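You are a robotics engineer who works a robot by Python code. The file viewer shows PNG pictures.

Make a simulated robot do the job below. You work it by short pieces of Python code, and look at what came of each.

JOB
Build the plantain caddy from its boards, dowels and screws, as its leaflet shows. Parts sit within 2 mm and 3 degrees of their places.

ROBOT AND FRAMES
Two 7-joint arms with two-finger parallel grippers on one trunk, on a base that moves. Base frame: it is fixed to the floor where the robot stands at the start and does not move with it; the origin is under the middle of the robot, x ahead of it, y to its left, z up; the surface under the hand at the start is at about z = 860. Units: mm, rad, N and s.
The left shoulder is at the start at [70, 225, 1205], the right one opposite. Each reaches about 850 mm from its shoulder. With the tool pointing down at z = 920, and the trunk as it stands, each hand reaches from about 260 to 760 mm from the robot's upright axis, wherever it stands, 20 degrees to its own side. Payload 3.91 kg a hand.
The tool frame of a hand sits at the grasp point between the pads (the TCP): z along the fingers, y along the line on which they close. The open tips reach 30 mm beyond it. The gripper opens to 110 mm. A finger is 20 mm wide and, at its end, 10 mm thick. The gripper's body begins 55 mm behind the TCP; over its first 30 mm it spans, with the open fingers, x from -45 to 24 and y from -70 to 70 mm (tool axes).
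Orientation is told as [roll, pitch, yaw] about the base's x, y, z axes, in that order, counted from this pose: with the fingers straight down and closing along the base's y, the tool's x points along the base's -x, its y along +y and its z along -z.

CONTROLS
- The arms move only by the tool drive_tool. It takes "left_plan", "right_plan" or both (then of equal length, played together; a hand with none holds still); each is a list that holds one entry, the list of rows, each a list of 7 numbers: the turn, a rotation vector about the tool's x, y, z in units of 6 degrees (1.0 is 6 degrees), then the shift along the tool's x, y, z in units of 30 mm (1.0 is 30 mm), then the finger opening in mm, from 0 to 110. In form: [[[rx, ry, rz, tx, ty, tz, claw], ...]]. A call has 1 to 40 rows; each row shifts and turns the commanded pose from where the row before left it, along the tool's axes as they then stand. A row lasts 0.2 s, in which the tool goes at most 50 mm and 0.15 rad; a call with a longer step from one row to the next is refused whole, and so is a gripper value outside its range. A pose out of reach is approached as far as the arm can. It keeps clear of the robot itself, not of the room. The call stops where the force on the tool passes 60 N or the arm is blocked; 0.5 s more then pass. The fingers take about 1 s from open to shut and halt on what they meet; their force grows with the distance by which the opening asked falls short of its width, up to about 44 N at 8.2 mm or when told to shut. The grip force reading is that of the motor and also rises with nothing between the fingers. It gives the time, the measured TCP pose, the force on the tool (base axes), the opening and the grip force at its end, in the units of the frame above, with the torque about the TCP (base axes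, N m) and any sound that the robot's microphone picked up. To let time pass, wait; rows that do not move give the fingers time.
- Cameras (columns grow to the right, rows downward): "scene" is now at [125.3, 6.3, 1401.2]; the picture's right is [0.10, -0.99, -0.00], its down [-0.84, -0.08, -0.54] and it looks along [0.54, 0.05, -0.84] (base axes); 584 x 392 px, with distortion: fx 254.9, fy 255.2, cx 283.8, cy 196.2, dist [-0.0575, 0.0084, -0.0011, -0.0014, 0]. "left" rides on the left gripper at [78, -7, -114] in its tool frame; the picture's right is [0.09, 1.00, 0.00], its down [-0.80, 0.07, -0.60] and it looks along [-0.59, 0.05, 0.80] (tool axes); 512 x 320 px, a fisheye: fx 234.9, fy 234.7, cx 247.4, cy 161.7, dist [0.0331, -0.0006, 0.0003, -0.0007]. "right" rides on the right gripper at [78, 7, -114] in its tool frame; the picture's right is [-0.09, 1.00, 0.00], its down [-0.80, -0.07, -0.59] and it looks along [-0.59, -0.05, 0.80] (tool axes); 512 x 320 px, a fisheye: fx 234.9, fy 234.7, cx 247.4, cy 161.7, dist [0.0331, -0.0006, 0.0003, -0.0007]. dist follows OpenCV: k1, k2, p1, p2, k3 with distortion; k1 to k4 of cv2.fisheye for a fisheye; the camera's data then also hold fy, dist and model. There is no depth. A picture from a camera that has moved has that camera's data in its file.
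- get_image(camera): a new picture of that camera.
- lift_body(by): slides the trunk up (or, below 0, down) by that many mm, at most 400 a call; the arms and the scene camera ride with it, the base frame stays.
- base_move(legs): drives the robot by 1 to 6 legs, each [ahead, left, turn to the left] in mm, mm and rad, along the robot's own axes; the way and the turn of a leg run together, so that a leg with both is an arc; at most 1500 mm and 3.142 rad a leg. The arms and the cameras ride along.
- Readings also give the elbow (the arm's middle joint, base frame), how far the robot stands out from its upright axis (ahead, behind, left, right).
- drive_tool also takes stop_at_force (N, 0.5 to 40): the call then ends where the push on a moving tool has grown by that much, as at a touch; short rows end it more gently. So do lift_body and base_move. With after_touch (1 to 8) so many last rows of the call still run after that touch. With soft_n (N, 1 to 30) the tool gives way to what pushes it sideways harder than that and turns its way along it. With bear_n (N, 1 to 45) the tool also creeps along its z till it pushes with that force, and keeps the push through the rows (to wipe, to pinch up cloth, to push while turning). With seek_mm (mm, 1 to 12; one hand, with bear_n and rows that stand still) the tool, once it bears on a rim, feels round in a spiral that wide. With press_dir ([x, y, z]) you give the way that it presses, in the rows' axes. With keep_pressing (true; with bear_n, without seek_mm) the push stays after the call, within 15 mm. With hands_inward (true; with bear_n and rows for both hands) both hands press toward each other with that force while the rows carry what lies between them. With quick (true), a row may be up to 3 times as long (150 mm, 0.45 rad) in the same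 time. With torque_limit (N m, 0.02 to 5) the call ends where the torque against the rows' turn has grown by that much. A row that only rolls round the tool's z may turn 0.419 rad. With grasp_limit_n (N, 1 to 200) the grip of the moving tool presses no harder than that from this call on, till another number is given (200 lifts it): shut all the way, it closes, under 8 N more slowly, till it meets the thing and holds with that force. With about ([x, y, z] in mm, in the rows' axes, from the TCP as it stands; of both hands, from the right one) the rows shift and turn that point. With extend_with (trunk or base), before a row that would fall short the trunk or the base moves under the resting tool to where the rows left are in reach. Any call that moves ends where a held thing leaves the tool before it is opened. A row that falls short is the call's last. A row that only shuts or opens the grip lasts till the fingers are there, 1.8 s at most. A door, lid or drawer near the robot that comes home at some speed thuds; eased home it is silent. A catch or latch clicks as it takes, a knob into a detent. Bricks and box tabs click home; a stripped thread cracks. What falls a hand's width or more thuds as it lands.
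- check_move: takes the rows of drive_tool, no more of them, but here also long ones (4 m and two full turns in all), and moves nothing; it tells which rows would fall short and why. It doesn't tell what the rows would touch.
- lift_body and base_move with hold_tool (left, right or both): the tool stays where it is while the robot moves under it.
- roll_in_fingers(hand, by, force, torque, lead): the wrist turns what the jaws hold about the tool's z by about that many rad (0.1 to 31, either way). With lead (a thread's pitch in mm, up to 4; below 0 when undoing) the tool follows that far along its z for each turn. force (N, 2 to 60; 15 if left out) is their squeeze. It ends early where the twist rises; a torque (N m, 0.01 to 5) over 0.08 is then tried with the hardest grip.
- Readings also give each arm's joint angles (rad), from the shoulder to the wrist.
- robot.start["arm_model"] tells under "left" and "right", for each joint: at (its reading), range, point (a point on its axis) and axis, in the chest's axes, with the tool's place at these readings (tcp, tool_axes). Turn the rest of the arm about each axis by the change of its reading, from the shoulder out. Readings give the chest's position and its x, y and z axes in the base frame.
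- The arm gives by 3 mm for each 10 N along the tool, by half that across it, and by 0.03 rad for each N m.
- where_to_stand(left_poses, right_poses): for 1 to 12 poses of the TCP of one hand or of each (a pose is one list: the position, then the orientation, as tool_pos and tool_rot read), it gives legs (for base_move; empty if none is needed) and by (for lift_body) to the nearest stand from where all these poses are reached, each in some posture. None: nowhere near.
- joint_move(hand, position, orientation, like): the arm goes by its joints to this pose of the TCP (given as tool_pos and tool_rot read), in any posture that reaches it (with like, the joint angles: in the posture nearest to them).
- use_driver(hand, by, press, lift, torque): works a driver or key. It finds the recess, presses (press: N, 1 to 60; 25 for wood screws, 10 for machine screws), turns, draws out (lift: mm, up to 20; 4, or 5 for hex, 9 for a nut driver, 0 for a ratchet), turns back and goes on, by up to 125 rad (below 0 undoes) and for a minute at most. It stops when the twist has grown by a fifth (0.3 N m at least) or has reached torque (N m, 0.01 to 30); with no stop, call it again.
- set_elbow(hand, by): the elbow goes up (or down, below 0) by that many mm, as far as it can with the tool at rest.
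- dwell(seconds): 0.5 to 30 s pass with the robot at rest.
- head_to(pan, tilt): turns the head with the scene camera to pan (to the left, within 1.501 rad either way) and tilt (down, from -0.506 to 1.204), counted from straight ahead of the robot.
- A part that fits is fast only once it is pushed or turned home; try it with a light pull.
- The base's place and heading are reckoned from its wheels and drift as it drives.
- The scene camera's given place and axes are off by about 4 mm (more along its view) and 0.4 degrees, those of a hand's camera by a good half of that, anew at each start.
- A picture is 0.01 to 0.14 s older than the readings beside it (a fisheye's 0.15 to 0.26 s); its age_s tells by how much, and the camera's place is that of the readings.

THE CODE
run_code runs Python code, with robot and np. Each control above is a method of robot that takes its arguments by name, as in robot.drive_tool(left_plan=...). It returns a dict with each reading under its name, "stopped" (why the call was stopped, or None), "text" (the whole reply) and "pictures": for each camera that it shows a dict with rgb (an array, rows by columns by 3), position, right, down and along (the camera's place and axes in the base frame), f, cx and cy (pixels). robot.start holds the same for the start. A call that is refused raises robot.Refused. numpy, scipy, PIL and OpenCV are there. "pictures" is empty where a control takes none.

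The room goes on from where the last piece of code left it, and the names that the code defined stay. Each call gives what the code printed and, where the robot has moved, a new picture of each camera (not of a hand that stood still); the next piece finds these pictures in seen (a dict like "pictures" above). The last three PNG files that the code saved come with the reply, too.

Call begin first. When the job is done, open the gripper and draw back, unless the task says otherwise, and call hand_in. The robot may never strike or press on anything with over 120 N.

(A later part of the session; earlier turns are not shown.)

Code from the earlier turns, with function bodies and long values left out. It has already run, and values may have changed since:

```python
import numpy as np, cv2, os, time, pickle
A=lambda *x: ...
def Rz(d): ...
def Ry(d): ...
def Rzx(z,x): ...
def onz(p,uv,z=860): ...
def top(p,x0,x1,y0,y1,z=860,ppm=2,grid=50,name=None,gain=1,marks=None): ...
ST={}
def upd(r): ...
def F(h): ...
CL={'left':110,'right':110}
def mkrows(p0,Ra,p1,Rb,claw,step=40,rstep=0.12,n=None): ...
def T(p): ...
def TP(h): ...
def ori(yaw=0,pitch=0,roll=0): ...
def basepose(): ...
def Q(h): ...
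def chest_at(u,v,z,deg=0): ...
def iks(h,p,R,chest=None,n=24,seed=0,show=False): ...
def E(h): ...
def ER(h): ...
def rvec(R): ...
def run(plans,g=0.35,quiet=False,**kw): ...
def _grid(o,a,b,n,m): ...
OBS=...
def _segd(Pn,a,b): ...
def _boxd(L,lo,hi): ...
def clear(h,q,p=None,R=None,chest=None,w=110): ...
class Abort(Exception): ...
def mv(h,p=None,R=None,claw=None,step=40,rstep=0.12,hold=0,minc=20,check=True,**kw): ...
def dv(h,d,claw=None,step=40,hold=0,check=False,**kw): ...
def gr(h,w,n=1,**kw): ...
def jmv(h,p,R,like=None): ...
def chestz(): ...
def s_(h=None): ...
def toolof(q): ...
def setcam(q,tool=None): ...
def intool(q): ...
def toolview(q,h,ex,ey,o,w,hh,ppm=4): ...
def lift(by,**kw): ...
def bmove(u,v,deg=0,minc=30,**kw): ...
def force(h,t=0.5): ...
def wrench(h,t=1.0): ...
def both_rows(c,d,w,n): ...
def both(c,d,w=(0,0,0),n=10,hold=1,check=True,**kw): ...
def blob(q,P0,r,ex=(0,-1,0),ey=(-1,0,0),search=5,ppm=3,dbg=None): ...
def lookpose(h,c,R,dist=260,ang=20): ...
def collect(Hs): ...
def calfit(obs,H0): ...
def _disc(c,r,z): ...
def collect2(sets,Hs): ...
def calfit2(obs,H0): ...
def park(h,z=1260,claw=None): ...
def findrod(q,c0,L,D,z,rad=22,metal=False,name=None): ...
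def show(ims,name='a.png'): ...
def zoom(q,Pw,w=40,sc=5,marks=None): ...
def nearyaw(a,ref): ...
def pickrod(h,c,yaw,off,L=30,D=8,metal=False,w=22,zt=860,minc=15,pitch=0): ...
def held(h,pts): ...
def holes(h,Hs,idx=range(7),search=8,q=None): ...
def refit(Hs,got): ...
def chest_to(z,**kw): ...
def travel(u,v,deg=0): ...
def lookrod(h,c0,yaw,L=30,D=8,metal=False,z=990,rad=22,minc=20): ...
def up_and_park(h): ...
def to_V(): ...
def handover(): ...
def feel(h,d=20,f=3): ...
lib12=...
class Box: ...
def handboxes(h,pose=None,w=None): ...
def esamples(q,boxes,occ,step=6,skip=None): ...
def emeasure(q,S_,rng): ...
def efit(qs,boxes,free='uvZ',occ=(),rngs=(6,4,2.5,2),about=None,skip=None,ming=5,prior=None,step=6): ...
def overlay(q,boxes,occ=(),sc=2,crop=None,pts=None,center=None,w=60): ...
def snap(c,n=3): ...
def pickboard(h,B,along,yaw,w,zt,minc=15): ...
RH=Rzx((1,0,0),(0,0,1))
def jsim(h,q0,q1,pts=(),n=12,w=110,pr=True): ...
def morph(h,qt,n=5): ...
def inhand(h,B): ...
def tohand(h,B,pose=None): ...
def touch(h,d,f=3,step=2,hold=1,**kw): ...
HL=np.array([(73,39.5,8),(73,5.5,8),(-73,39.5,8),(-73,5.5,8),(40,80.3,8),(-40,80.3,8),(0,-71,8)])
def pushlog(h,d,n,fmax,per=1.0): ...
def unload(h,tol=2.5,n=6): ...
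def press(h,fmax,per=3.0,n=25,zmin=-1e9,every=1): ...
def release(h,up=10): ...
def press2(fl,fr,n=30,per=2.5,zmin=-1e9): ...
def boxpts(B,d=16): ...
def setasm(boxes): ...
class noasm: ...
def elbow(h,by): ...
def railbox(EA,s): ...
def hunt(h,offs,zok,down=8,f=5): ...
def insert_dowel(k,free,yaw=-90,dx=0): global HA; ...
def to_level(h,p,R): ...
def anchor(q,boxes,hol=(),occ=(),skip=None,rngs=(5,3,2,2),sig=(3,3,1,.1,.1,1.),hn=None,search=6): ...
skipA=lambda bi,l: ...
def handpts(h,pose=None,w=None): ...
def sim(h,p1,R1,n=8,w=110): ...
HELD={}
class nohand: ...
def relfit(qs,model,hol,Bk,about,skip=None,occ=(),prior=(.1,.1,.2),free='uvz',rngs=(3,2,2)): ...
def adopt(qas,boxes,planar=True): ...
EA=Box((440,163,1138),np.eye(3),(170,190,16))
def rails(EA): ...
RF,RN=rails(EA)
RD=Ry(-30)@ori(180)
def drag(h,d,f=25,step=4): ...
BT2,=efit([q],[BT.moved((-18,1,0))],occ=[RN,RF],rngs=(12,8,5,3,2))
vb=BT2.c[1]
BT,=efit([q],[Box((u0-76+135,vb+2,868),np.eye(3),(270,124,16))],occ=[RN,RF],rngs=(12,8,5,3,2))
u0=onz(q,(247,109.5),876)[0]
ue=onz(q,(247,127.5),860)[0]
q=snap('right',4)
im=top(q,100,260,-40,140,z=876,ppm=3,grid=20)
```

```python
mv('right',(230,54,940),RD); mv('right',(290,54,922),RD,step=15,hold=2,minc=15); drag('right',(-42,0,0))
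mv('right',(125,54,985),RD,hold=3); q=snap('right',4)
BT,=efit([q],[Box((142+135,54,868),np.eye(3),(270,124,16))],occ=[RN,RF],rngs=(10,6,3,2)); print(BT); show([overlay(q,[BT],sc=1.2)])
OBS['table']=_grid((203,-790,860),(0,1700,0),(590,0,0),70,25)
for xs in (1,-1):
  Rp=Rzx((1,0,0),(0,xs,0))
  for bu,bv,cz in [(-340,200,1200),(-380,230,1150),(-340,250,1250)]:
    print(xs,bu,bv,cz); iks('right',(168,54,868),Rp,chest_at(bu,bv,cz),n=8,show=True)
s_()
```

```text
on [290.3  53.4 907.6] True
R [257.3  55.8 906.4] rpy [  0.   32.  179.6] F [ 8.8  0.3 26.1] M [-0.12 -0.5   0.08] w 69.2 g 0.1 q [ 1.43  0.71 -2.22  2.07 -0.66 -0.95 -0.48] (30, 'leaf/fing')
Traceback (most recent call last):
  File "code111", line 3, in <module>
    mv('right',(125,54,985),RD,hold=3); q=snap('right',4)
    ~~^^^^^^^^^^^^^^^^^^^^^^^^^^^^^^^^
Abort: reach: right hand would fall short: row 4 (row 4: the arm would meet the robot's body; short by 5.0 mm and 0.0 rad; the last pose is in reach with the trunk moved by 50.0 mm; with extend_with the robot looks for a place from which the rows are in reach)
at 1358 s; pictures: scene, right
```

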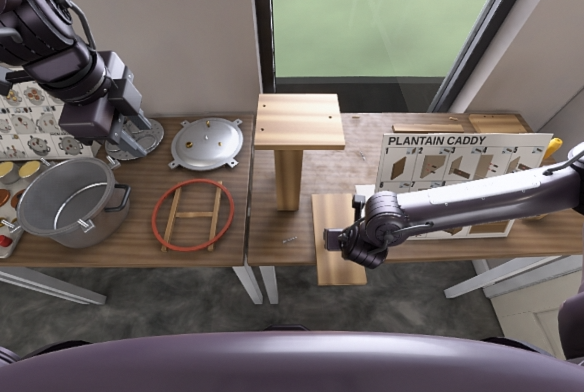

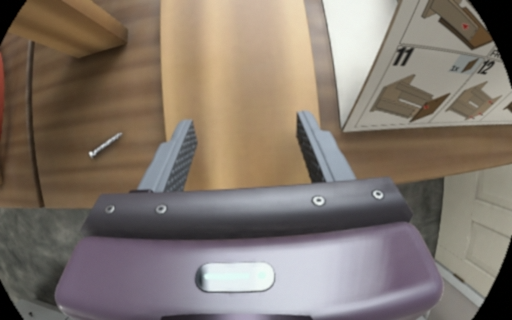

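```python
mv('right',(240,54,1000),RD)
bmove(-360,220,0); s_()
mv('right',(110,54,975),RD,hold=3); q=snap('right',4)
BT,=efit([q],[Box((142+135,54,868),np.eye(3),(270,124,16))],occ=[RN,RF],rngs=(10,6,3,2)); print(BT); show([overlay(q,[BT],sc=1.2)])
OBS['table']=_grid((203,-790,860),(0,1700,0),(590,0,0),70,25)
for xs in (1,-1):
  Rp=Rzx((1,0,0),(0,xs,0))
  for bu,bv,cz in [(-360,220,1200),(-360,220,1280)]:
    print(xs,bu,bv,cz); iks('right',(168,54,868),Rp,chest_at(bu,bv,cz),n=8,show=True)
```

```text
base [-361.77  217.75    0.41] None
L [  64.   458.2 1261.2] rpy [ 15.2  -0.1 -89.3] F [-1.   1.1  0.2] M [0.01 0.02 0.02] w 40.1 g 0.1 q [ 2.55  0.98 -2.06  2.17 -1.46  0.38  1.12] (329, 'asm/fing')
R [  28.6   73.4 1000.6] rpy [  0.1  30.2 179.5] F [ 0.1  0.2 -0.6] M [-0.01 -0.02  0.  ] w 69.3 g 0.0 q [ 1.57  0.78 -2.01  2.31 -1.19 -0.82 -0.1 ] (241, 'leaf/fing')
fit shift [-6.48  4.97  0.  ] turn deg [0.   0.   0.46] n 60 med px 0.13
Box([270.5  59.  868. ], rot [0.   0.   0.46])
1 -360 220 1200
  m0.60 [-0.3   0.2  -0.38  1.84  0.42  0.04  1.67] elb [-356.  -58.  912.]
  m0.50 [ 0.08  0.63 -0.99  1.78  0.97 -0.19  2.03] elb [-258. -167.  950.]
  m0.03 [ 1.49  0.25 -2.54  1.73 -1.24 -1.83 -0.94] elb [   2.  -67. 1161.]
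1 -360 220 1280
  m0.55 [ 0.03  0.47 -0.94  1.49  0.92  0.02  2.11] elb [-269. -127. 1007.]
  m0.53 [-0.25  0.13 -0.35  1.56  0.39  0.26  1.71] elb [-345.  -37.  987.]
-1 -360 220 1200
  m0.65 [-0.28  0.24 -0.42  1.84  0.47  0.03 -1.44] elb [-351.  -69.  914.]
  m0.53 [ 0.05  0.61 -0.95  1.79  0.94 -0.17 -1.13] elb [-265. -163.  947.]
-1 -360 220 1280
  m0.57 [-0.24  0.17 -0.4   1.56  0.44  0.24 -1.39] elb [-340.  -48.  987.]
  m0.52 [ 0.05  0.49 -0.97  1.48  0.94  0.01 -1.01] elb [-264. -130. 1009.]
at 1362 s; pictures: scene, right, left, a.png
```

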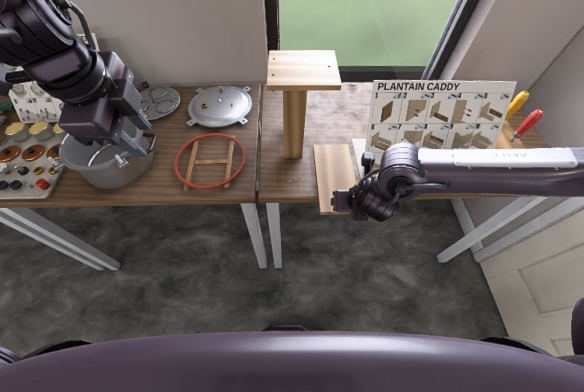

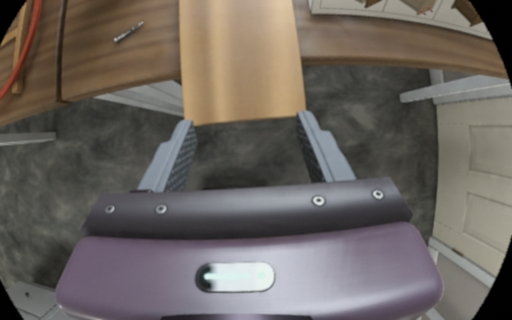

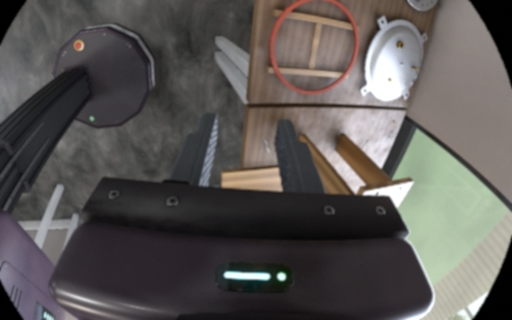

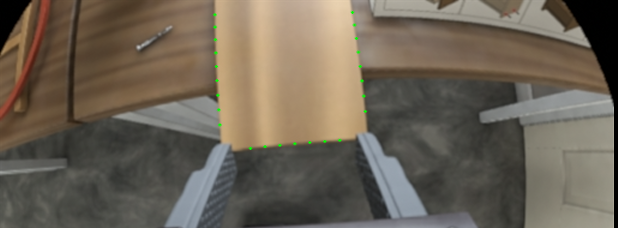

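```python
mv('right',(90,59,1020),Rzx((0.6,0.35,-0.7),(0,-1,0)),claw=50)
lift(-65); elbow('right',-120); elbow('right',-100)
Rp=Rz(0.46)@Rzx((1,0,0),(0,-1,0))
mv('right',(70,58.3,868),Rp,hold=3); s_('right'); q=snap('right',4)
B2,=efit([q],[BT],free='uvz',rngs=(6,3,2),prior=np.array([.1,.1,.1])); print(B2)
hl=[BT.pt((-135,y,0)) for y in(-40,40)]
show([overlay(q,[B2],sc=3,crop=(130,0,370,190),pts=hl)])
```

```text
elbow [-271. -258. 1124.] [ 0.01  1.04 -0.42  2.24 -0.64 -0.62  0.05] 
elbow [-315. -164. 1026.] [-0.19  0.56 -0.02  2.21 -0.96 -0.76 -0.24] 
R [ 70.7  59.3 868.7] rpy [-89.9  -0.1  90.6] F [ 0.1  0.2 -0.7] M [-0.03  0.02  0.  ] w 50.5 g 0.0 q [-0.51  0.23 -0.43  1.76  0.52  0.34 -1.42] (104, 'table/fing')
fit shift [ 1.08 -0.79 -0.76] turn deg [0. 0. 0.] n 44 med px 0.24
Box([271.6  58.2 867.2], rot [0.   0.   0.46])
at 1373 s; pictures: scene, right, left, a.png
```

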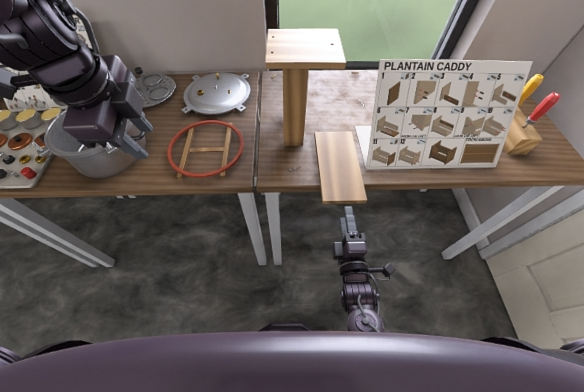

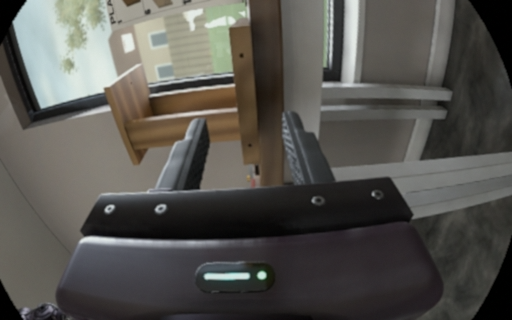

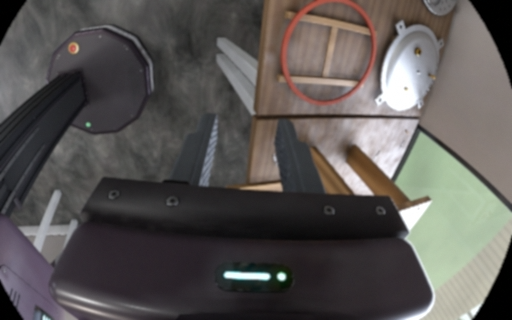

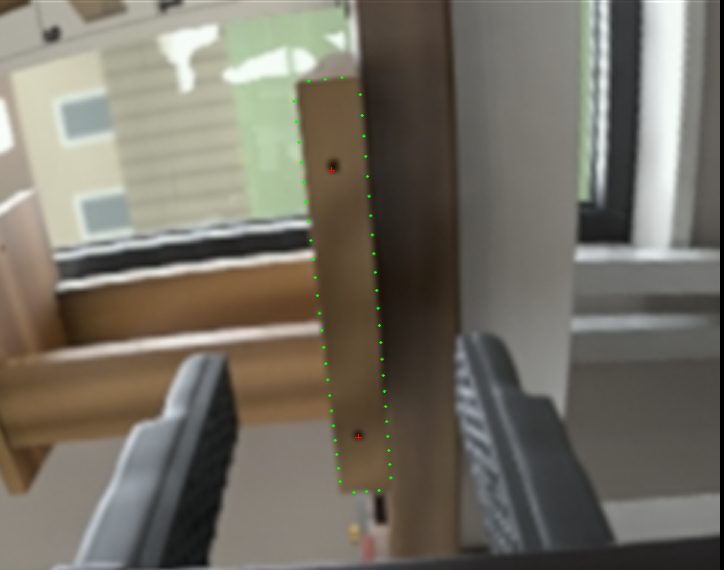

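```python
print([((blob(q,B2.pt((-135,y,0)),1.6,ex=B2.R[:,1],ey=B2.R[:,2],search=3)[0]-B2.c)@B2.R).round(2) for y in(-40,40)])
BT=B2; tab=OBS.pop('table')
mv('right',BT.pt((-135+24,0,0.4)),Rp,step=10,hold=3,minc=10); s_('right')
gr('right',0); s_('right')
BTr=tohand('right',Box(BT.c+A(0,0,0.6),BT.R,(270,124,16))); BTr.c[1]=0; print(BTr)
dv('right',(0,0,25),step=5,hold=2); print(wrench('right',0.5))
for th in(15,30,45):
    mv('right',(160+th*.3,59,885+246*np.sin(np.radians(th))+8),Rz(0.46)@Ry(th)@Rzx((1,0,0),(0,-1,0)),step=15,rstep=.06); print(th,inhand('right',BTr).pt((135,0,0)).round(),Q('right'))
print(wrench('right',0.5)); print(T(ST['right_elbow']))
```

```text
[array([-135.  ,  -40.02,    0.13]), array([-135.  ,   40.48,    0.69])]
R [160.1  58.9 866.6] rpy [-89.8  -0.1  90.5] F [0.5 0.4 0. ] M [0.02 0.06 0.01] w 50.5 g 0.0 q [-0.26  0.18 -0.41  1.58  0.45  0.25 -1.39] (97, 'leaf/fing')
R [159.5  57.2 868.1] rpy [-90.1  -0.1  90.4] F [-0.2 -0.4  3. ] M [-0.01  0.13  0.05] w 15.8 g 43.8 q [-0.26  0.18 -0.41  1.58  0.45  0.25 -1.39] (97, 'leaf/fing')
Box([  0.6   0.  111.2], rot [ 69.31 -69.35  69.21])
(array([-0.19,  0.05, -5.  ]), array([-0.01,  0.39, -0.01]))
15 [402.  60. 894.] [-0.3   0.22 -0.37  2.01  0.4  -0.36 -1.53]
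30 [383.  60. 893.] [-0.13  0.15 -0.37  2.17  0.5  -0.95 -1.7 ]
45 [348.  59. 894.] [ 0.21  0.3  -0.47  2.18  0.69 -1.52 -1.71]
(array([ 0.26, -0.17, -2.6 ]), array([-0. ,  0.3,  0. ]))
[-208.78  -83.72 1002.8 ]
at 1384 s; pictures: scene, right
```

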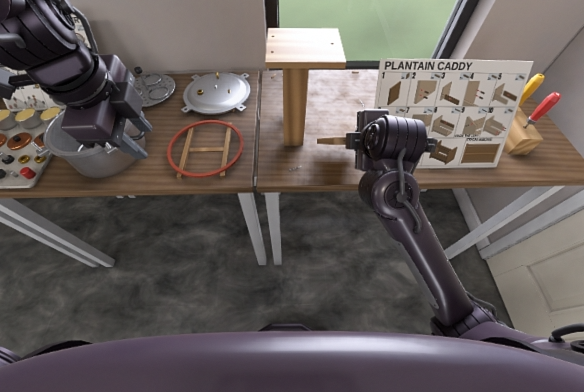

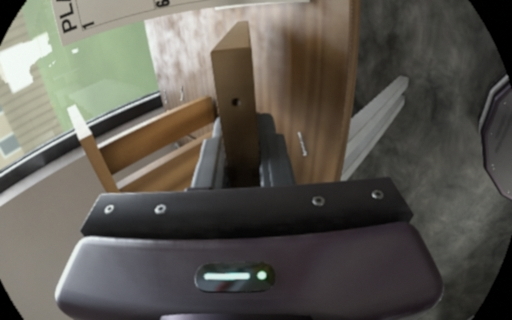

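```python
mv('right',(130,59,1080),None,step=15)
lift(130,hold_tool='right'); s_('right')
elbow('right',130); elbow('right',130); elbow('right',130); print(wrench('right',0.5),E('right'))
```

```text
R [ 129.9   57.1 1078.9] rpy [-44.7   0.1  90.5] F [ 0.1 -0.  -3.8] M [-0.    0.3   0.03] w 15.8 g 43.8 q [-0.2   0.12 -0.36  2.15  0.55 -1.12 -1.78] (198, 'leaf/fing')
elbow [-200. -240. 1246.] [ 0.44  0.94 -0.89  2.15 -0.53 -1.13  0.09] 
elbow [ -99. -238. 1380.] [ 1.43  0.95 -1.92  2.14 -0.67 -0.99  0.79] 
elbow [ -42. -148. 1498.] [ 1.98  0.55 -2.55  2.15 -0.57 -0.84  1.31] 
(array([-0.22, -0.04, -2.9 ]), array([0.02, 0.31, 0.  ])) [ 130.     57.28 1078.99]
at 1394 s; pictures: scene, right, left
```

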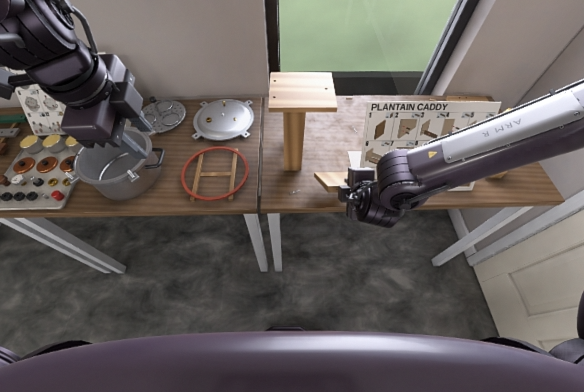

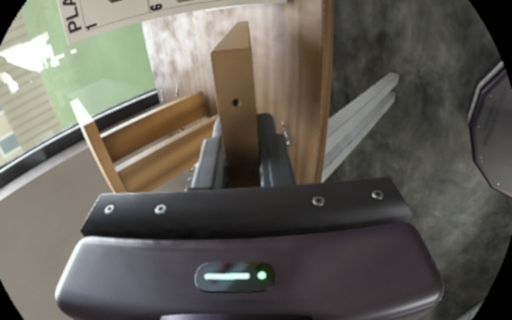

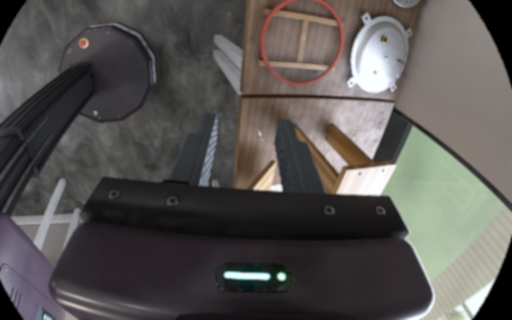

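```python
mv('right',(190,65,1125),Rz(0.3)@Ry(70)@Rzx((1,0,0),(0,-1,0)),step=15,rstep=.06)
mv('right',(235,75,1135),ori(90),step=15,rstep=.06); print(inhand('right',BTr).pt((135,0,0)).round())
mv('right',(245,110,1135),ori(180),step=15,rstep=.08); s_('right')
bmove(-335,270,0); s_()
mv('right',(272,250,1125),ori(180),step=15,hold=2,minc=15)
s=touch('right',(0,0,-26),4,1); print(bool(s),TP('right'),wrench('right',0.5))
dv('right',(0,0,-1),hold=2); print(wrench('right',0.5)); print(inhand('right',BTr))
```

```text
[235.  74. 889.]
R [ 244.5  110.  1135.2] rpy [  0.    0.1 179.8] F [-0.1 -0.8 -3.2] M [ 0.   -0.02  0.02] w 15.8 g 43.8 q [ 1.87  0.18 -2.22  1.13 -1.14  0.51 -0.59] (85, 'asm/cam')
base [-335.8   274.88    0.3 ] None
L [  95.6  518.2 1324.7] rpy [ 15.   -0.3 -89.3] F [0.1 0.7 0.5] M [-0.05  0.01 -0.02] w 40.1 g 0.1 q [ 2.55  0.99 -2.06  2.18 -1.46  0.38  1.13] (368, 'asm/fing')
R [ 274.2  168.8 1133. ] rpy [  0.3   0.  179.9] F [-0.   1.  -3.2] M [-0.01 -0.03  0.  ] w 15.8 g 43.6 q [ 1.87  0.18 -2.22  1.13 -1.14  0.51 -0.59] (74, 'asm/body')
True [ 269.17  246.12 1104.3 ] (array([-0.06, -0.61, -2.6 ]), array([-0.04,  0.05, -0.02]))
(array([-1.23,  0.43, -1.1 ]), array([-0.07, -0.07, -0.03]))
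Box([271.3 248.2 992.9], rot [-69.17  69.13  69.21])
at 1414 s; pictures: scene, right, left
```

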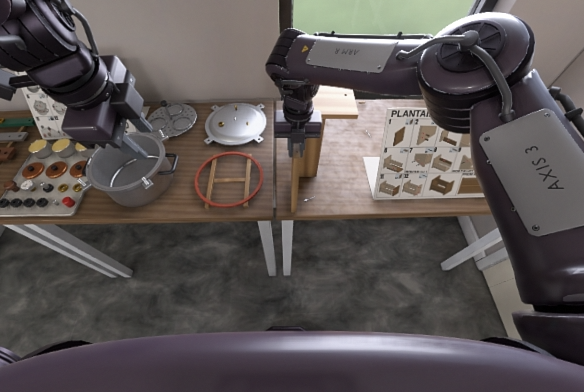

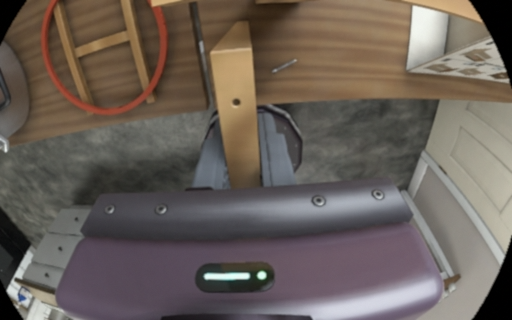

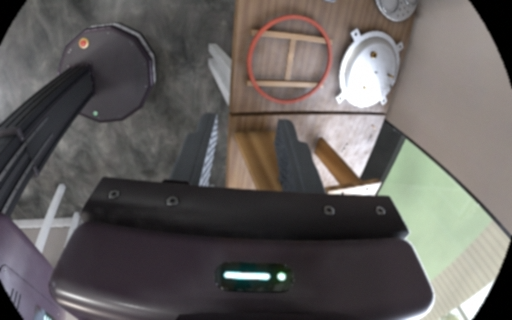

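```python
HELD['right']=BTr
mv('left',(110,450,1230),Ry(-35)@ori(-150),claw=50)
mv('left',(120,400,1120),Rzx((0.65,-0.45,-0.55),(0,0,1))); elbow('left',-110); elbow('left',-100)
mv('left',(140,249,1060),RH,hold=3); s_()
q=snap('left',4); Bb=inhand('right',BTr)
B2,=efit([q],[Bb],free='uvzX',rngs=(6,3,2),prior=np.array([.3,.05,.3,.1])); print(B2)
show([overlay(q,[B2],sc=3,crop=(130,0,370,190))])
```

```text
elbow [-222.  774. 1285.] [ 0.26  1.19 -0.75  2.31 -0.32 -0.53 -1.96] 
elbow [-280.  707. 1193.] [-0.15  0.78 -0.21  2.29 -0.64 -0.6  -2.19] 
L [ 140.7  250.3 1059.5] rpy [  37.2   89.7 -142.4] F [-0.1 -0.2  0.1] M [-0.    0.02 -0.04] w 50.1 g 0.2 q [ 0.12  0.12 -1.27  1.52  1.25 -0.11 -2.97] (192, 'asm/fing')
R [ 270.6  244.7 1105.4] rpy [ -0.6   0.3 179.9] F [ 0.5  0.2 -0.3] M [ 0.04 -0.08  0.05] w 15.8 g 43.9 q [ 1.77 -0.04 -2.21  0.94 -1.12  0.54 -0.52] (54, 'asm/cam')
fit shift [-0.01  0.82 -0.26] turn deg [1.35 0.   0.  ] n 26 med px 0.08
Box([271.3 249.  992.6], rot [-68.18  68.14  69.84])
at 1427 s; pictures: scene, left, a.png
```

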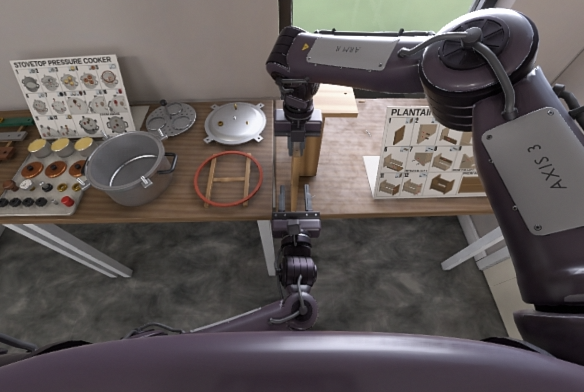

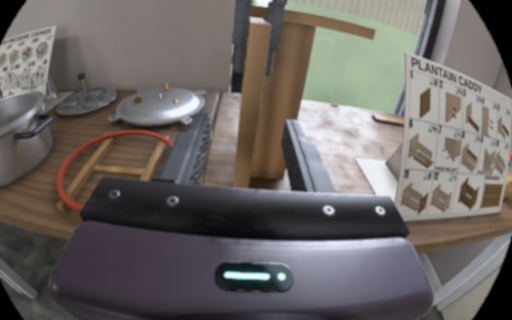

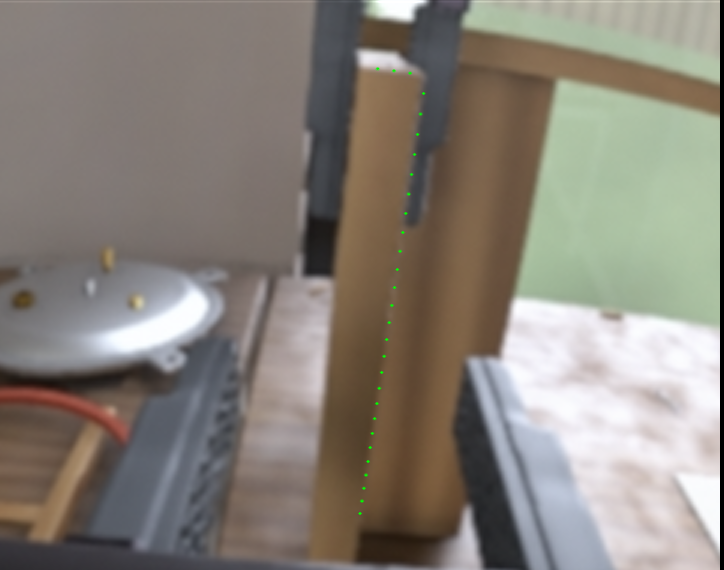

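```python
elbow('left',80)
with nohand(): mv('left',(205,251,1060),RH,claw=36,step=10,hold=2)
gr('right',34); HELD['right']=None; upd(robot.dwell(seconds=1.0))
q=snap('left',4); Bp=Box((271.3,251.5,995),np.c_[(0,0,-1),(1,0,0),(0,-1,0)],(270,124,16))
q['occ']=q['occ'][:3]
B2,=efit([q],[Bp],free='uvzX',rngs=(6,3,2),prior=np.array([.3,.05,.3,.1]),skip=lambda bi,l: l[1]>-60); print(B2,B2.pt((-65,-62,0)))
show([overlay(q,[B2],sc=3,crop=(130,0,370,190))])
```

```text
elbow [-161.  524. 1125.] [ 0.36  0.16 -1.56  1.46  1.47 -0.34 -2.85] left hand out of reach, approached as far as the arm can: ro
fit shift [-0.04 -2.46 -0.87] turn deg [0.91 0.   0.  ] n 19 med px 0.10
Box([271.3 249.  994.1], rot [ 69.95  69.95 -68.85]) [ 209.26  248.   1059.12]
at 1432 s; pictures: scene, right, left, a.png
```

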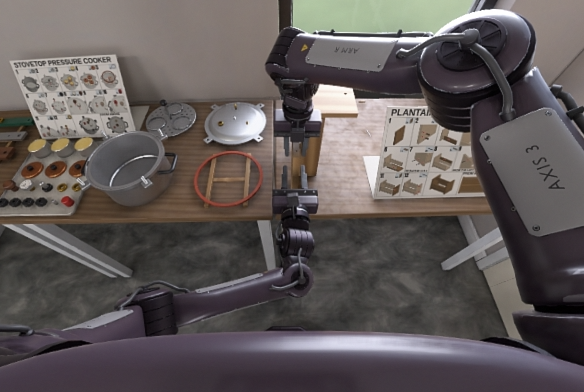

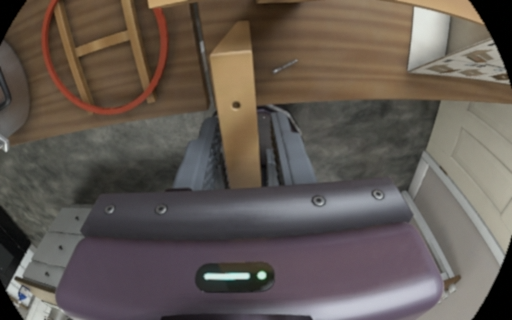

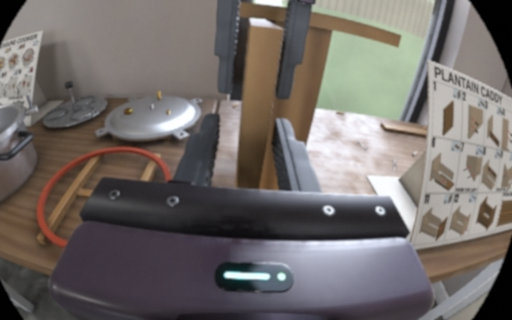

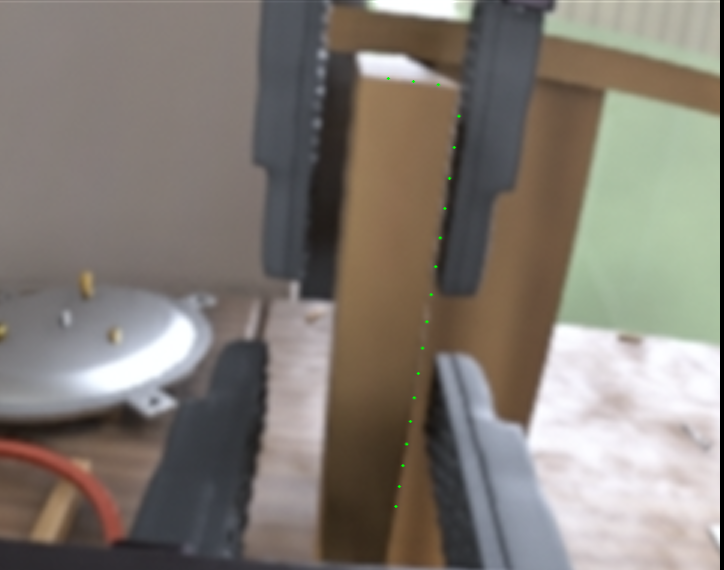

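```python
lib12=lib12.replace("if f>0: ok&=np.abs(((proj(q,b.pt(L-nb*2*(abs(nb)@b.h)))-uv)*nn).sum(1))>(3.5 if min(f1,f2)>0 else 0)","if f>0 and min(f1,f2)>0: th_=np.abs(((proj(q,b.pt(L-nb*2*(abs(nb)@b.h)))-uv)*nn).sum(1)); ok&=(th_>3.5)|(th_<0.8)")
open('lib12.py','w').write(lib12); exec(lib12[lib12.index('def esamples'):lib12.index('def emeasure')])
mv('left',(218,248.4,1060),RH,step=5,hold=3,check=False)
gr('left',0,grasp_limit_n=6); print(wrench('left',.5),ST['left_gripper_width']); gr('left',0,2,grasp_limit_n=200); s_('left')
dv('right',(0,0,75),step=12); mv('right',(250,130,1260),ori(150),claw=110)
BTl=Box((-65,0,62-9),np.eye(3),(270,16,124))
dv('left',(0,0,6),step=3,hold=2); print(wrench('left',.5)); s_()
```

```text
(array([-0.64,  0.69,  1.  ]), array([ 0.01, -0.09,  0.  ])) 16.1
L [ 217.7  247.7 1059.1] rpy [166.8  89.8 -13.4] F [ 0.1 -0.2 -0.7] M [ 0.01 -0.   -0.03] w 16.0 g 43.9 q [ 0.38  0.1  -1.35  1.3   1.22 -0.29 -2.76] (116, 'asm/fing')
(array([ 0.17,  0.26, -3.8 ]), array([ 0.  ,  0.2 , -0.02]))
L [ 219.6  246.5 1062.9] rpy [-33.1  89.8 146.9] F [ 0.2  0.3 -3.8] M [ 0.    0.2  -0.02] w 16.0 g 43.9 q [ 0.39  0.1  -1.35  1.32  1.22 -0.3  -2.78] (115, 'asm/fing')
R [ 248.1  130.5 1257.7] rpy [ -0.3   0.  150.2] F [-0.7  0.3  0. ] M [-0.03  0.01 -0.03] w 109.9 g 0.0 q [ 2.13  0.3  -2.17  1.28 -1.32  0.62 -0.15] (108, 'asm/fing')
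at 1442 s; pictures: scene, right, left
```

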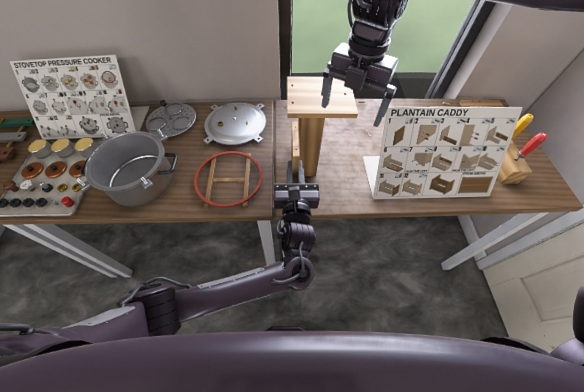

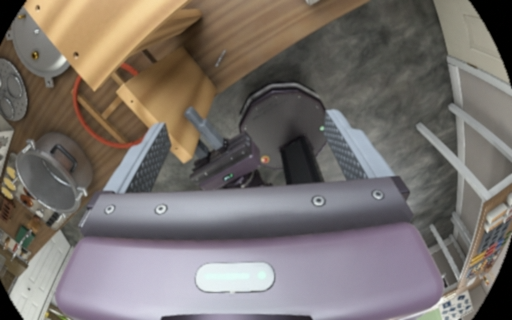

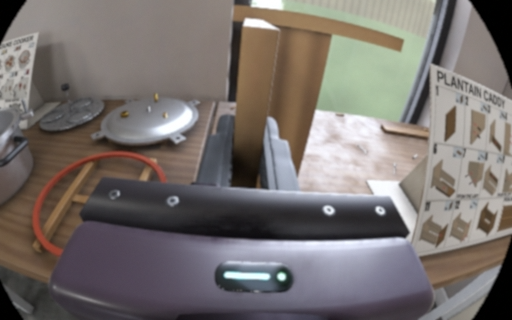

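```python
dv('left',(0,14,3),step=5)
bmove(-335,308,0); print(inhand('left',BTl))
bmove(-215,308,0,minc=15); print(inhand('left',BTl))
b=basepose(); cb=inhand('left',BTl).c
mv('left',E('left')+A(0,294-cb[1],0),RH,step=5,check=False)
mv('right',(400,215,1262),ori(90),claw=110,hold=3); s_(); q=snap('right',4)
Bb=inhand('left',BTl); print(Bb)
show([overlay(q,[EA,Bb],sc=2.5,crop=(60,0,460,190),pts=[EA.pt(HL[k]) for k in(4,5,6)]+[Bb.pt((135,0,z)) for z in(-40,40)])])
```

```text
base [-334.58  305.71    0.13] None
Box([ 271.2  297.7 1001.5], rot [127.4   -0.16 127.05])
base [-214.34  307.04    0.07] None
Box([ 396.6  296.1 1001.3], rot [127.39  -0.44 126.95])
L [ 342.6  294.  1067.4] rpy [-58.5  89.8 121.7] F [-0.3 -0.2 -3.4] M [ 0.    0.25 -0.02] w 16.0 g 43.8 q [ 0.38  0.14 -1.34  1.37  1.22 -0.31 -2.79] (53, 'asm/fing')
R [ 399.8  216.4 1263.1] rpy [-0.1 -0.1 90. ] F [ 0.9 -1.1 -0.1] M [-0.03  0.01  0.02] w 109.9 g 0.0 q [ 2.09  0.07 -2.24  1.01 -1.32  0.76  0.87] (89, 'asm/fing')
Box([ 396.1  294.4 1002.1], rot [-127.21   -0.12 -127.15])
at 1451 s; pictures: scene, right, left, a.png
```

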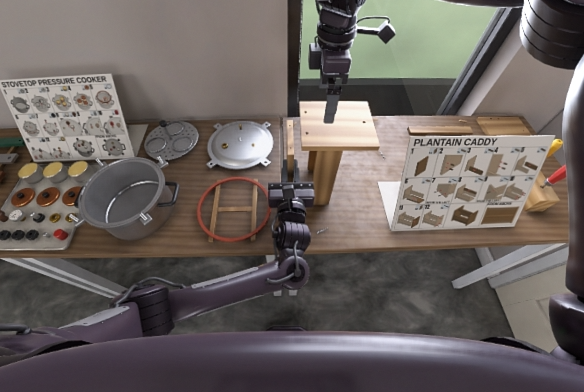

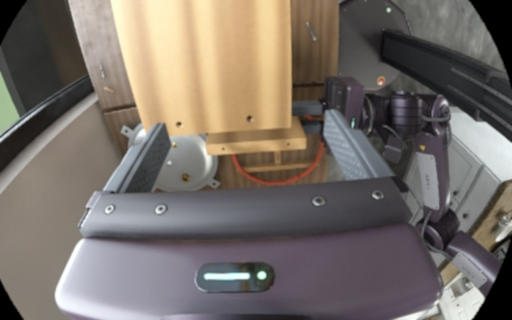

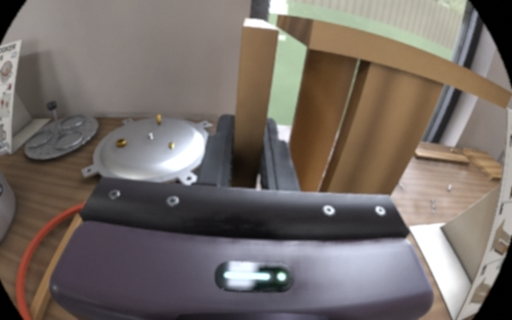

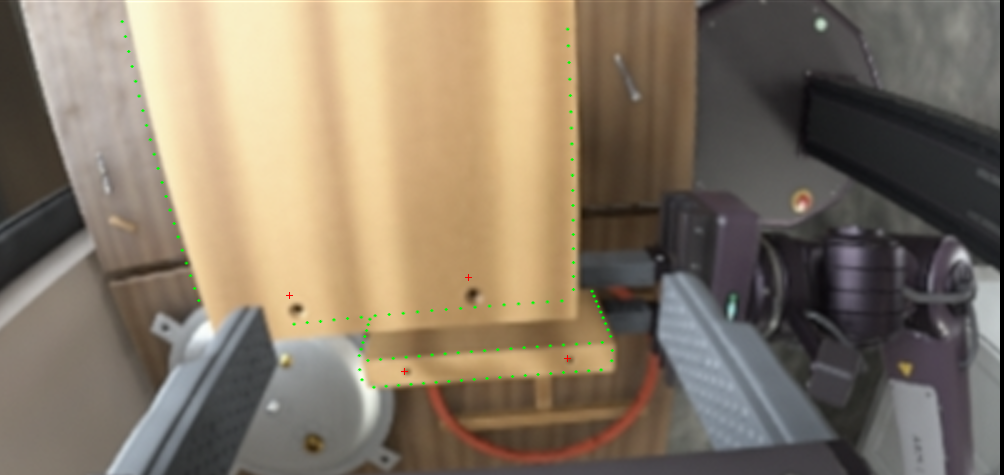

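```python
HL=np.array([(73,40,8),(73,6,8),(-73,40,8),(-73,6,8),(40,81,8),(-40,81,8),(0,-71,8)])
def rails(EA): return [Box(EA.pt((73*s,23,-143)),EA.R@RH,(270,64,16)) for s in(1,-1)]
EA,=efit([q],[EA.moved((-2,8,0))],rngs=(6,3,2)); print(EA); RF,RN=rails(EA); setasm([EA,RF,RN])
mv('right',(380,200,1262),None)
bmove(-172,310,0,minc=10)
Bb=inhand('left',BTl); mv('left',E('left')+A(EA.c[0]-Bb.c[0],EA.c[1]+95+26-Bb.c[1],0),Rz(np.degrees(rvec(EA.R)[2]))@RH,step=5,hold=2,check=False)
s=touch('left',(0,0,-12),2.5,0.5); print(bool(s),TP('left'),wrench('left',.5))
qs=[]
for p,R in(((440,235,1255),ori(90)),((425,265,1255),ori(5))):
    try: mv('right',p,R,hold=3); qs.append(snap('right',5))
    except Abort as e: print(str(e)[:200])
Bb=inhand('left',BTl); ims=[]
for q in qs:
    e1,=efit([q],[EA],rngs=(6,3,2,2),occ=[Bb]); ph=[blob(q,A(*Bb.pt((135,0,z))[:2],1130),1.6,search=5) for z in(-40,40)]
    print(e1,[((x[0]-e1.c)@e1.R).round(2) for x in ph],[round(x[1],2) for x in ph]); ims.append(overlay(q,[e1],sc=2.5,crop=(120,0,380,190),pts=[x[0] for x in ph]+[e1.pt(HL[k]) for k in(4,5,6)]))
show(ims)
```

```text
fit shift [-0.64  0.43  0.  ] turn deg [ 0.    0.   -0.61] n 69 med px 0.08
Box([ 437.4  171.4 1138. ], rot [ 0.    0.   -0.61])
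base [-166.91  311.72   -0.1 ] None
True [ 381.54  293.03 1059.1 ] (array([-0.77, -1.35, -0.2 ]), array([-0.06,  0.14, -0.01]))
fit shift [ 1.57 -1.14  0.  ] turn deg [ 0.    0.   -0.41] n 66 med px 0.15
Box([ 438.9  170.3 1138. ], rot [ 0.    0.   -1.02]) [array([-43.67, 120.05,  -8.  ]), array([ 35.21, 119.93,  -8.  ])] [np.float64(0.27), np.float64(0.27)]
fit shift [2.25 0.37 0.  ] turn deg [ 0.    0.   -0.07] n 107 med px 0.26
Box([ 439.6  171.8 1138. ], rot [ 0.    0.   -0.68]) [array([-44.73, 119.82,  -8.  ]), array([ 34.65, 119.36,  -8.  ])] [np.float64(0.44), np.float64(0.35)]
at 1464 s; pictures: scene, right, left, a.png
```

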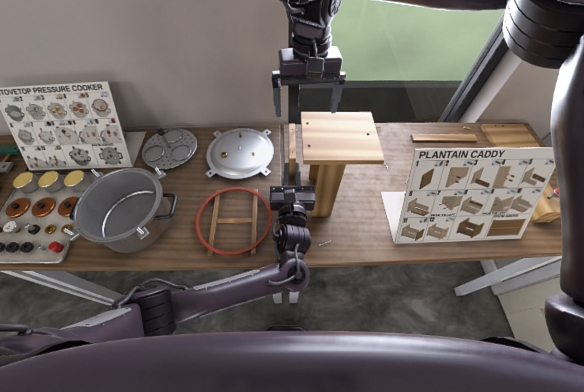

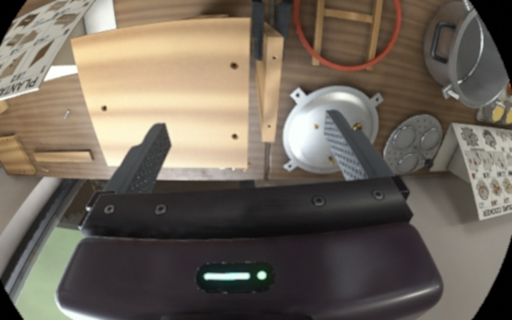

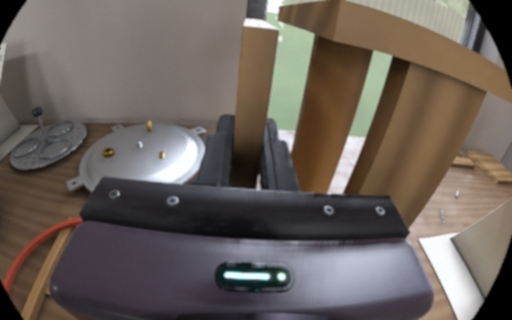

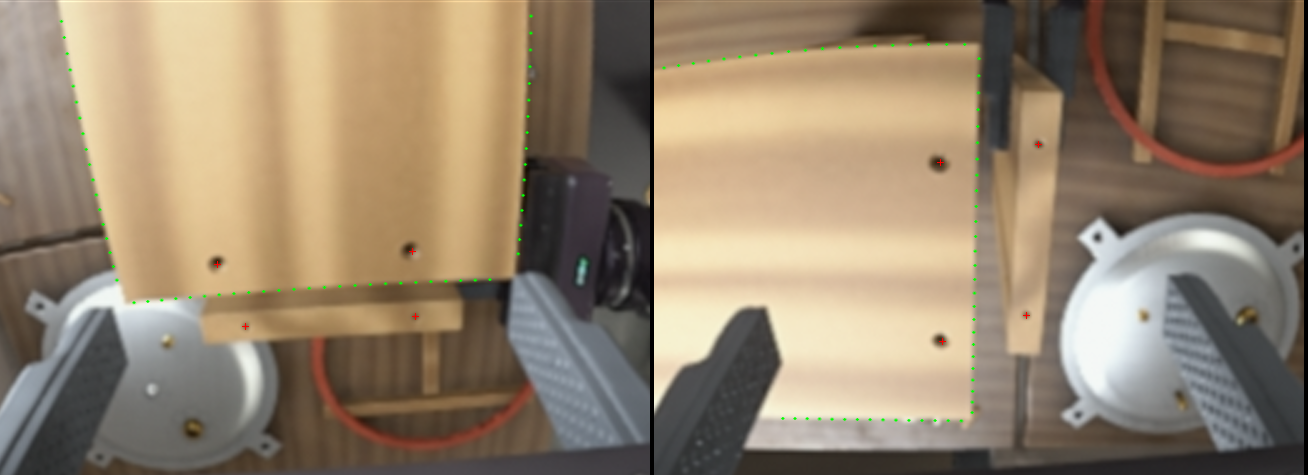

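```python
for q in qs:
    e1,=efit([q],[EA],free='uvzZ',rngs=(4,3,2,2),occ=[Bb]); ph=[blob(q,A(*Bb.pt((135,0,z))[:2],e1.c[2]-8),1.6,search=5) for z in(-40,40)]
    print(e1,[((x[0]-e1.c)@e1.R).round(2) for x in ph])
EA0=e1; qw=snap('right',3)
dv('left',(0,0,0.8),hold=1); dv('left',(4.5,-14,0),step=2,hold=2); print(wrench('left',.5))
for i in range(6):
    dv('left',(0,-1.5,0),step=.75,hold=2); q=snap('right',2); e2,=efit([q],[EA0],free='uvZ',rngs=(4,2),occ=[inhand('left',BTl)]); print(i,T(F('left')).round(1),T(ST['left_moment']))
    if abs(e2.c[1]-EA0.c[1])>6: break
show([overlay(q,[e2],sc=2.5,crop=(120,0,380,190)),zoom(snap('left'),EA.pt((-85,95,-8)),45,5)])
```

```text
fit shift [ 2.12 -0.42 -1.49] turn deg [ 0.    0.   -0.24] n 67 med px 0.08
Box([ 439.5  171.  1136.5], rot [ 0.    0.   -0.85]) [array([-44.09, 120.27,  -8.  ]), array([ 35.3 , 119.91,  -8.  ])]
fit shift [ 2.37  0.21 -0.67] turn deg [ 0.    0.   -0.09] n 108 med px 0.11
Box([ 439.7  171.6 1137.3], rot [ 0.   0.  -0.7]) [array([-44.74, 120.03,  -8.  ]), array([ 34.86, 119.6 ,  -8.  ])]
(array([-0.44, -0.09, -3.4 ]), array([-0.01,  0.18, -0.02]))
fit shift [-0.11  0.39  0.  ] turn deg [ 0.    0.   -0.06] n 107 med px 0.13
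0 [-0.1 -0.7 -3.4] [0.02 0.22 0.01]
fit shift [-0.14  0.18  0.  ] turn deg [ 0.    0.   -0.12] n 107 med px 0.11
1 [ 0.5  0.1 -3.6] [0.   0.21 0.  ]
fit shift [-0.13  0.5   0.  ] turn deg [ 0.    0.   -0.14] n 107 med px 0.10
2 [-0.2 -0.  -3.5] [-0.    0.19  0.03]
fit shift [-0.16 -0.6   0.  ] turn deg [ 0.    0.   -0.12] n 107 med px 0.15
3 [-0.2  0.3 -4.1] [-0.04  0.24 -0.02]
fit shift [ 0.08 -2.51  0.  ] turn deg [ 0.    0.   -0.17] n 107 med px 0.23
4 [-0.1 -0.3 -5.6] [0.   0.12 0.01]
fit shift [ 0.12 -2.53  0.  ] turn deg [ 0.    0.   -0.22] n 107 med px 0.27
5 [ 0.4 -0.1 -4.8] [-0.02  0.15 -0.01]
at 1474 s; pictures: scene, left, a.png
```

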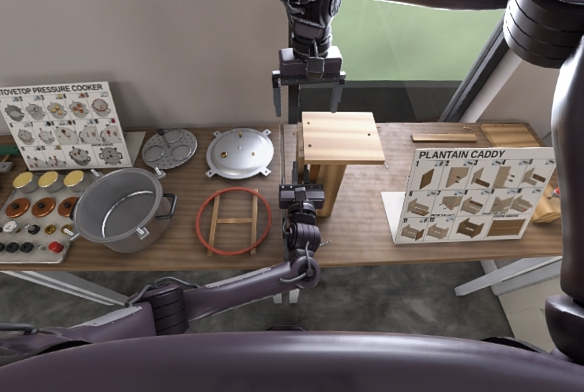

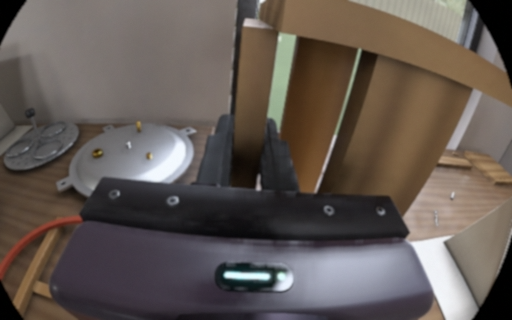

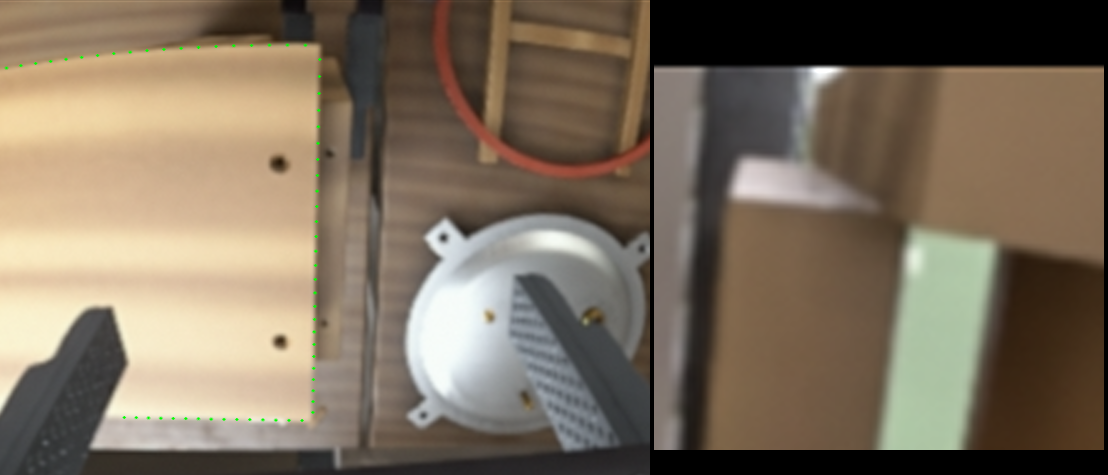

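```python
dv('left',(-0.2,-15.8,0),step=1.5,hold=2); print(wrench('left',.5))
for i in range(6):
    dv('left',(0,0,-0.6),hold=2); f,m=wrench('left',.5); print(f,m)
    if f[2]>-1.2: break
q=snap('right',4); e2,=efit([q],[EA0],free='uvZ',rngs=(4,2,2),occ=[inhand('left',BTl)]); EA=Box(A(e2.c[0],e2.c[1],1138),e2.R,(170,190,16)); RF,RN=rails(EA)
def botbox(EA): return Box(EA.pt((0,81,-143)),EA.R@RH,(270,16,124))
ql=snap('left',5); qla=anchor(ql,[EA,RF,RN],occ=[botbox(EA)],sig=(2,2,2,.3,.3,.5)); B1,=efit([qla],[botbox(EA)],free='v',occ=[EA,RF,RN],rngs=(4,3,2),skip=lambda bi,l:l[2]>-60); print((B1.c-EA.c)@EA.R)
show([overlay(q,[e2],sc=2.5,crop=(120,0,380,190)),overlay(qla,[EA,RF,RN,B1],sc=2.5,crop=(170,0,480,190))])
```

```text
(array([-1.25,  0.75, -4.7 ]), array([-0.02,  0.19, -0.01]))
[-0.57  0.98 -4.  ] [-0.01  0.17 -0.01]
[ 0.97  0.15 -3.9 ] [-0.03  0.15 -0.06]
[-0.54  1.08  0.  ] [0.01 0.08 0.07]
fit shift [-0.63  0.9   0.  ] turn deg [ 0.    0.   -0.25] n 107 med px 0.26
anchor [ 1.55  2.58  1.7  -0.25  0.43  0.85] edges 68 holes 0 hole res -
fit shift [0.   1.64 0.  ] turn deg [0. 0. 0.] n 21 med px 0.31
[  -0.03   82.64 -143.  ]
at 1481 s; pictures: scene, left, a.png
```

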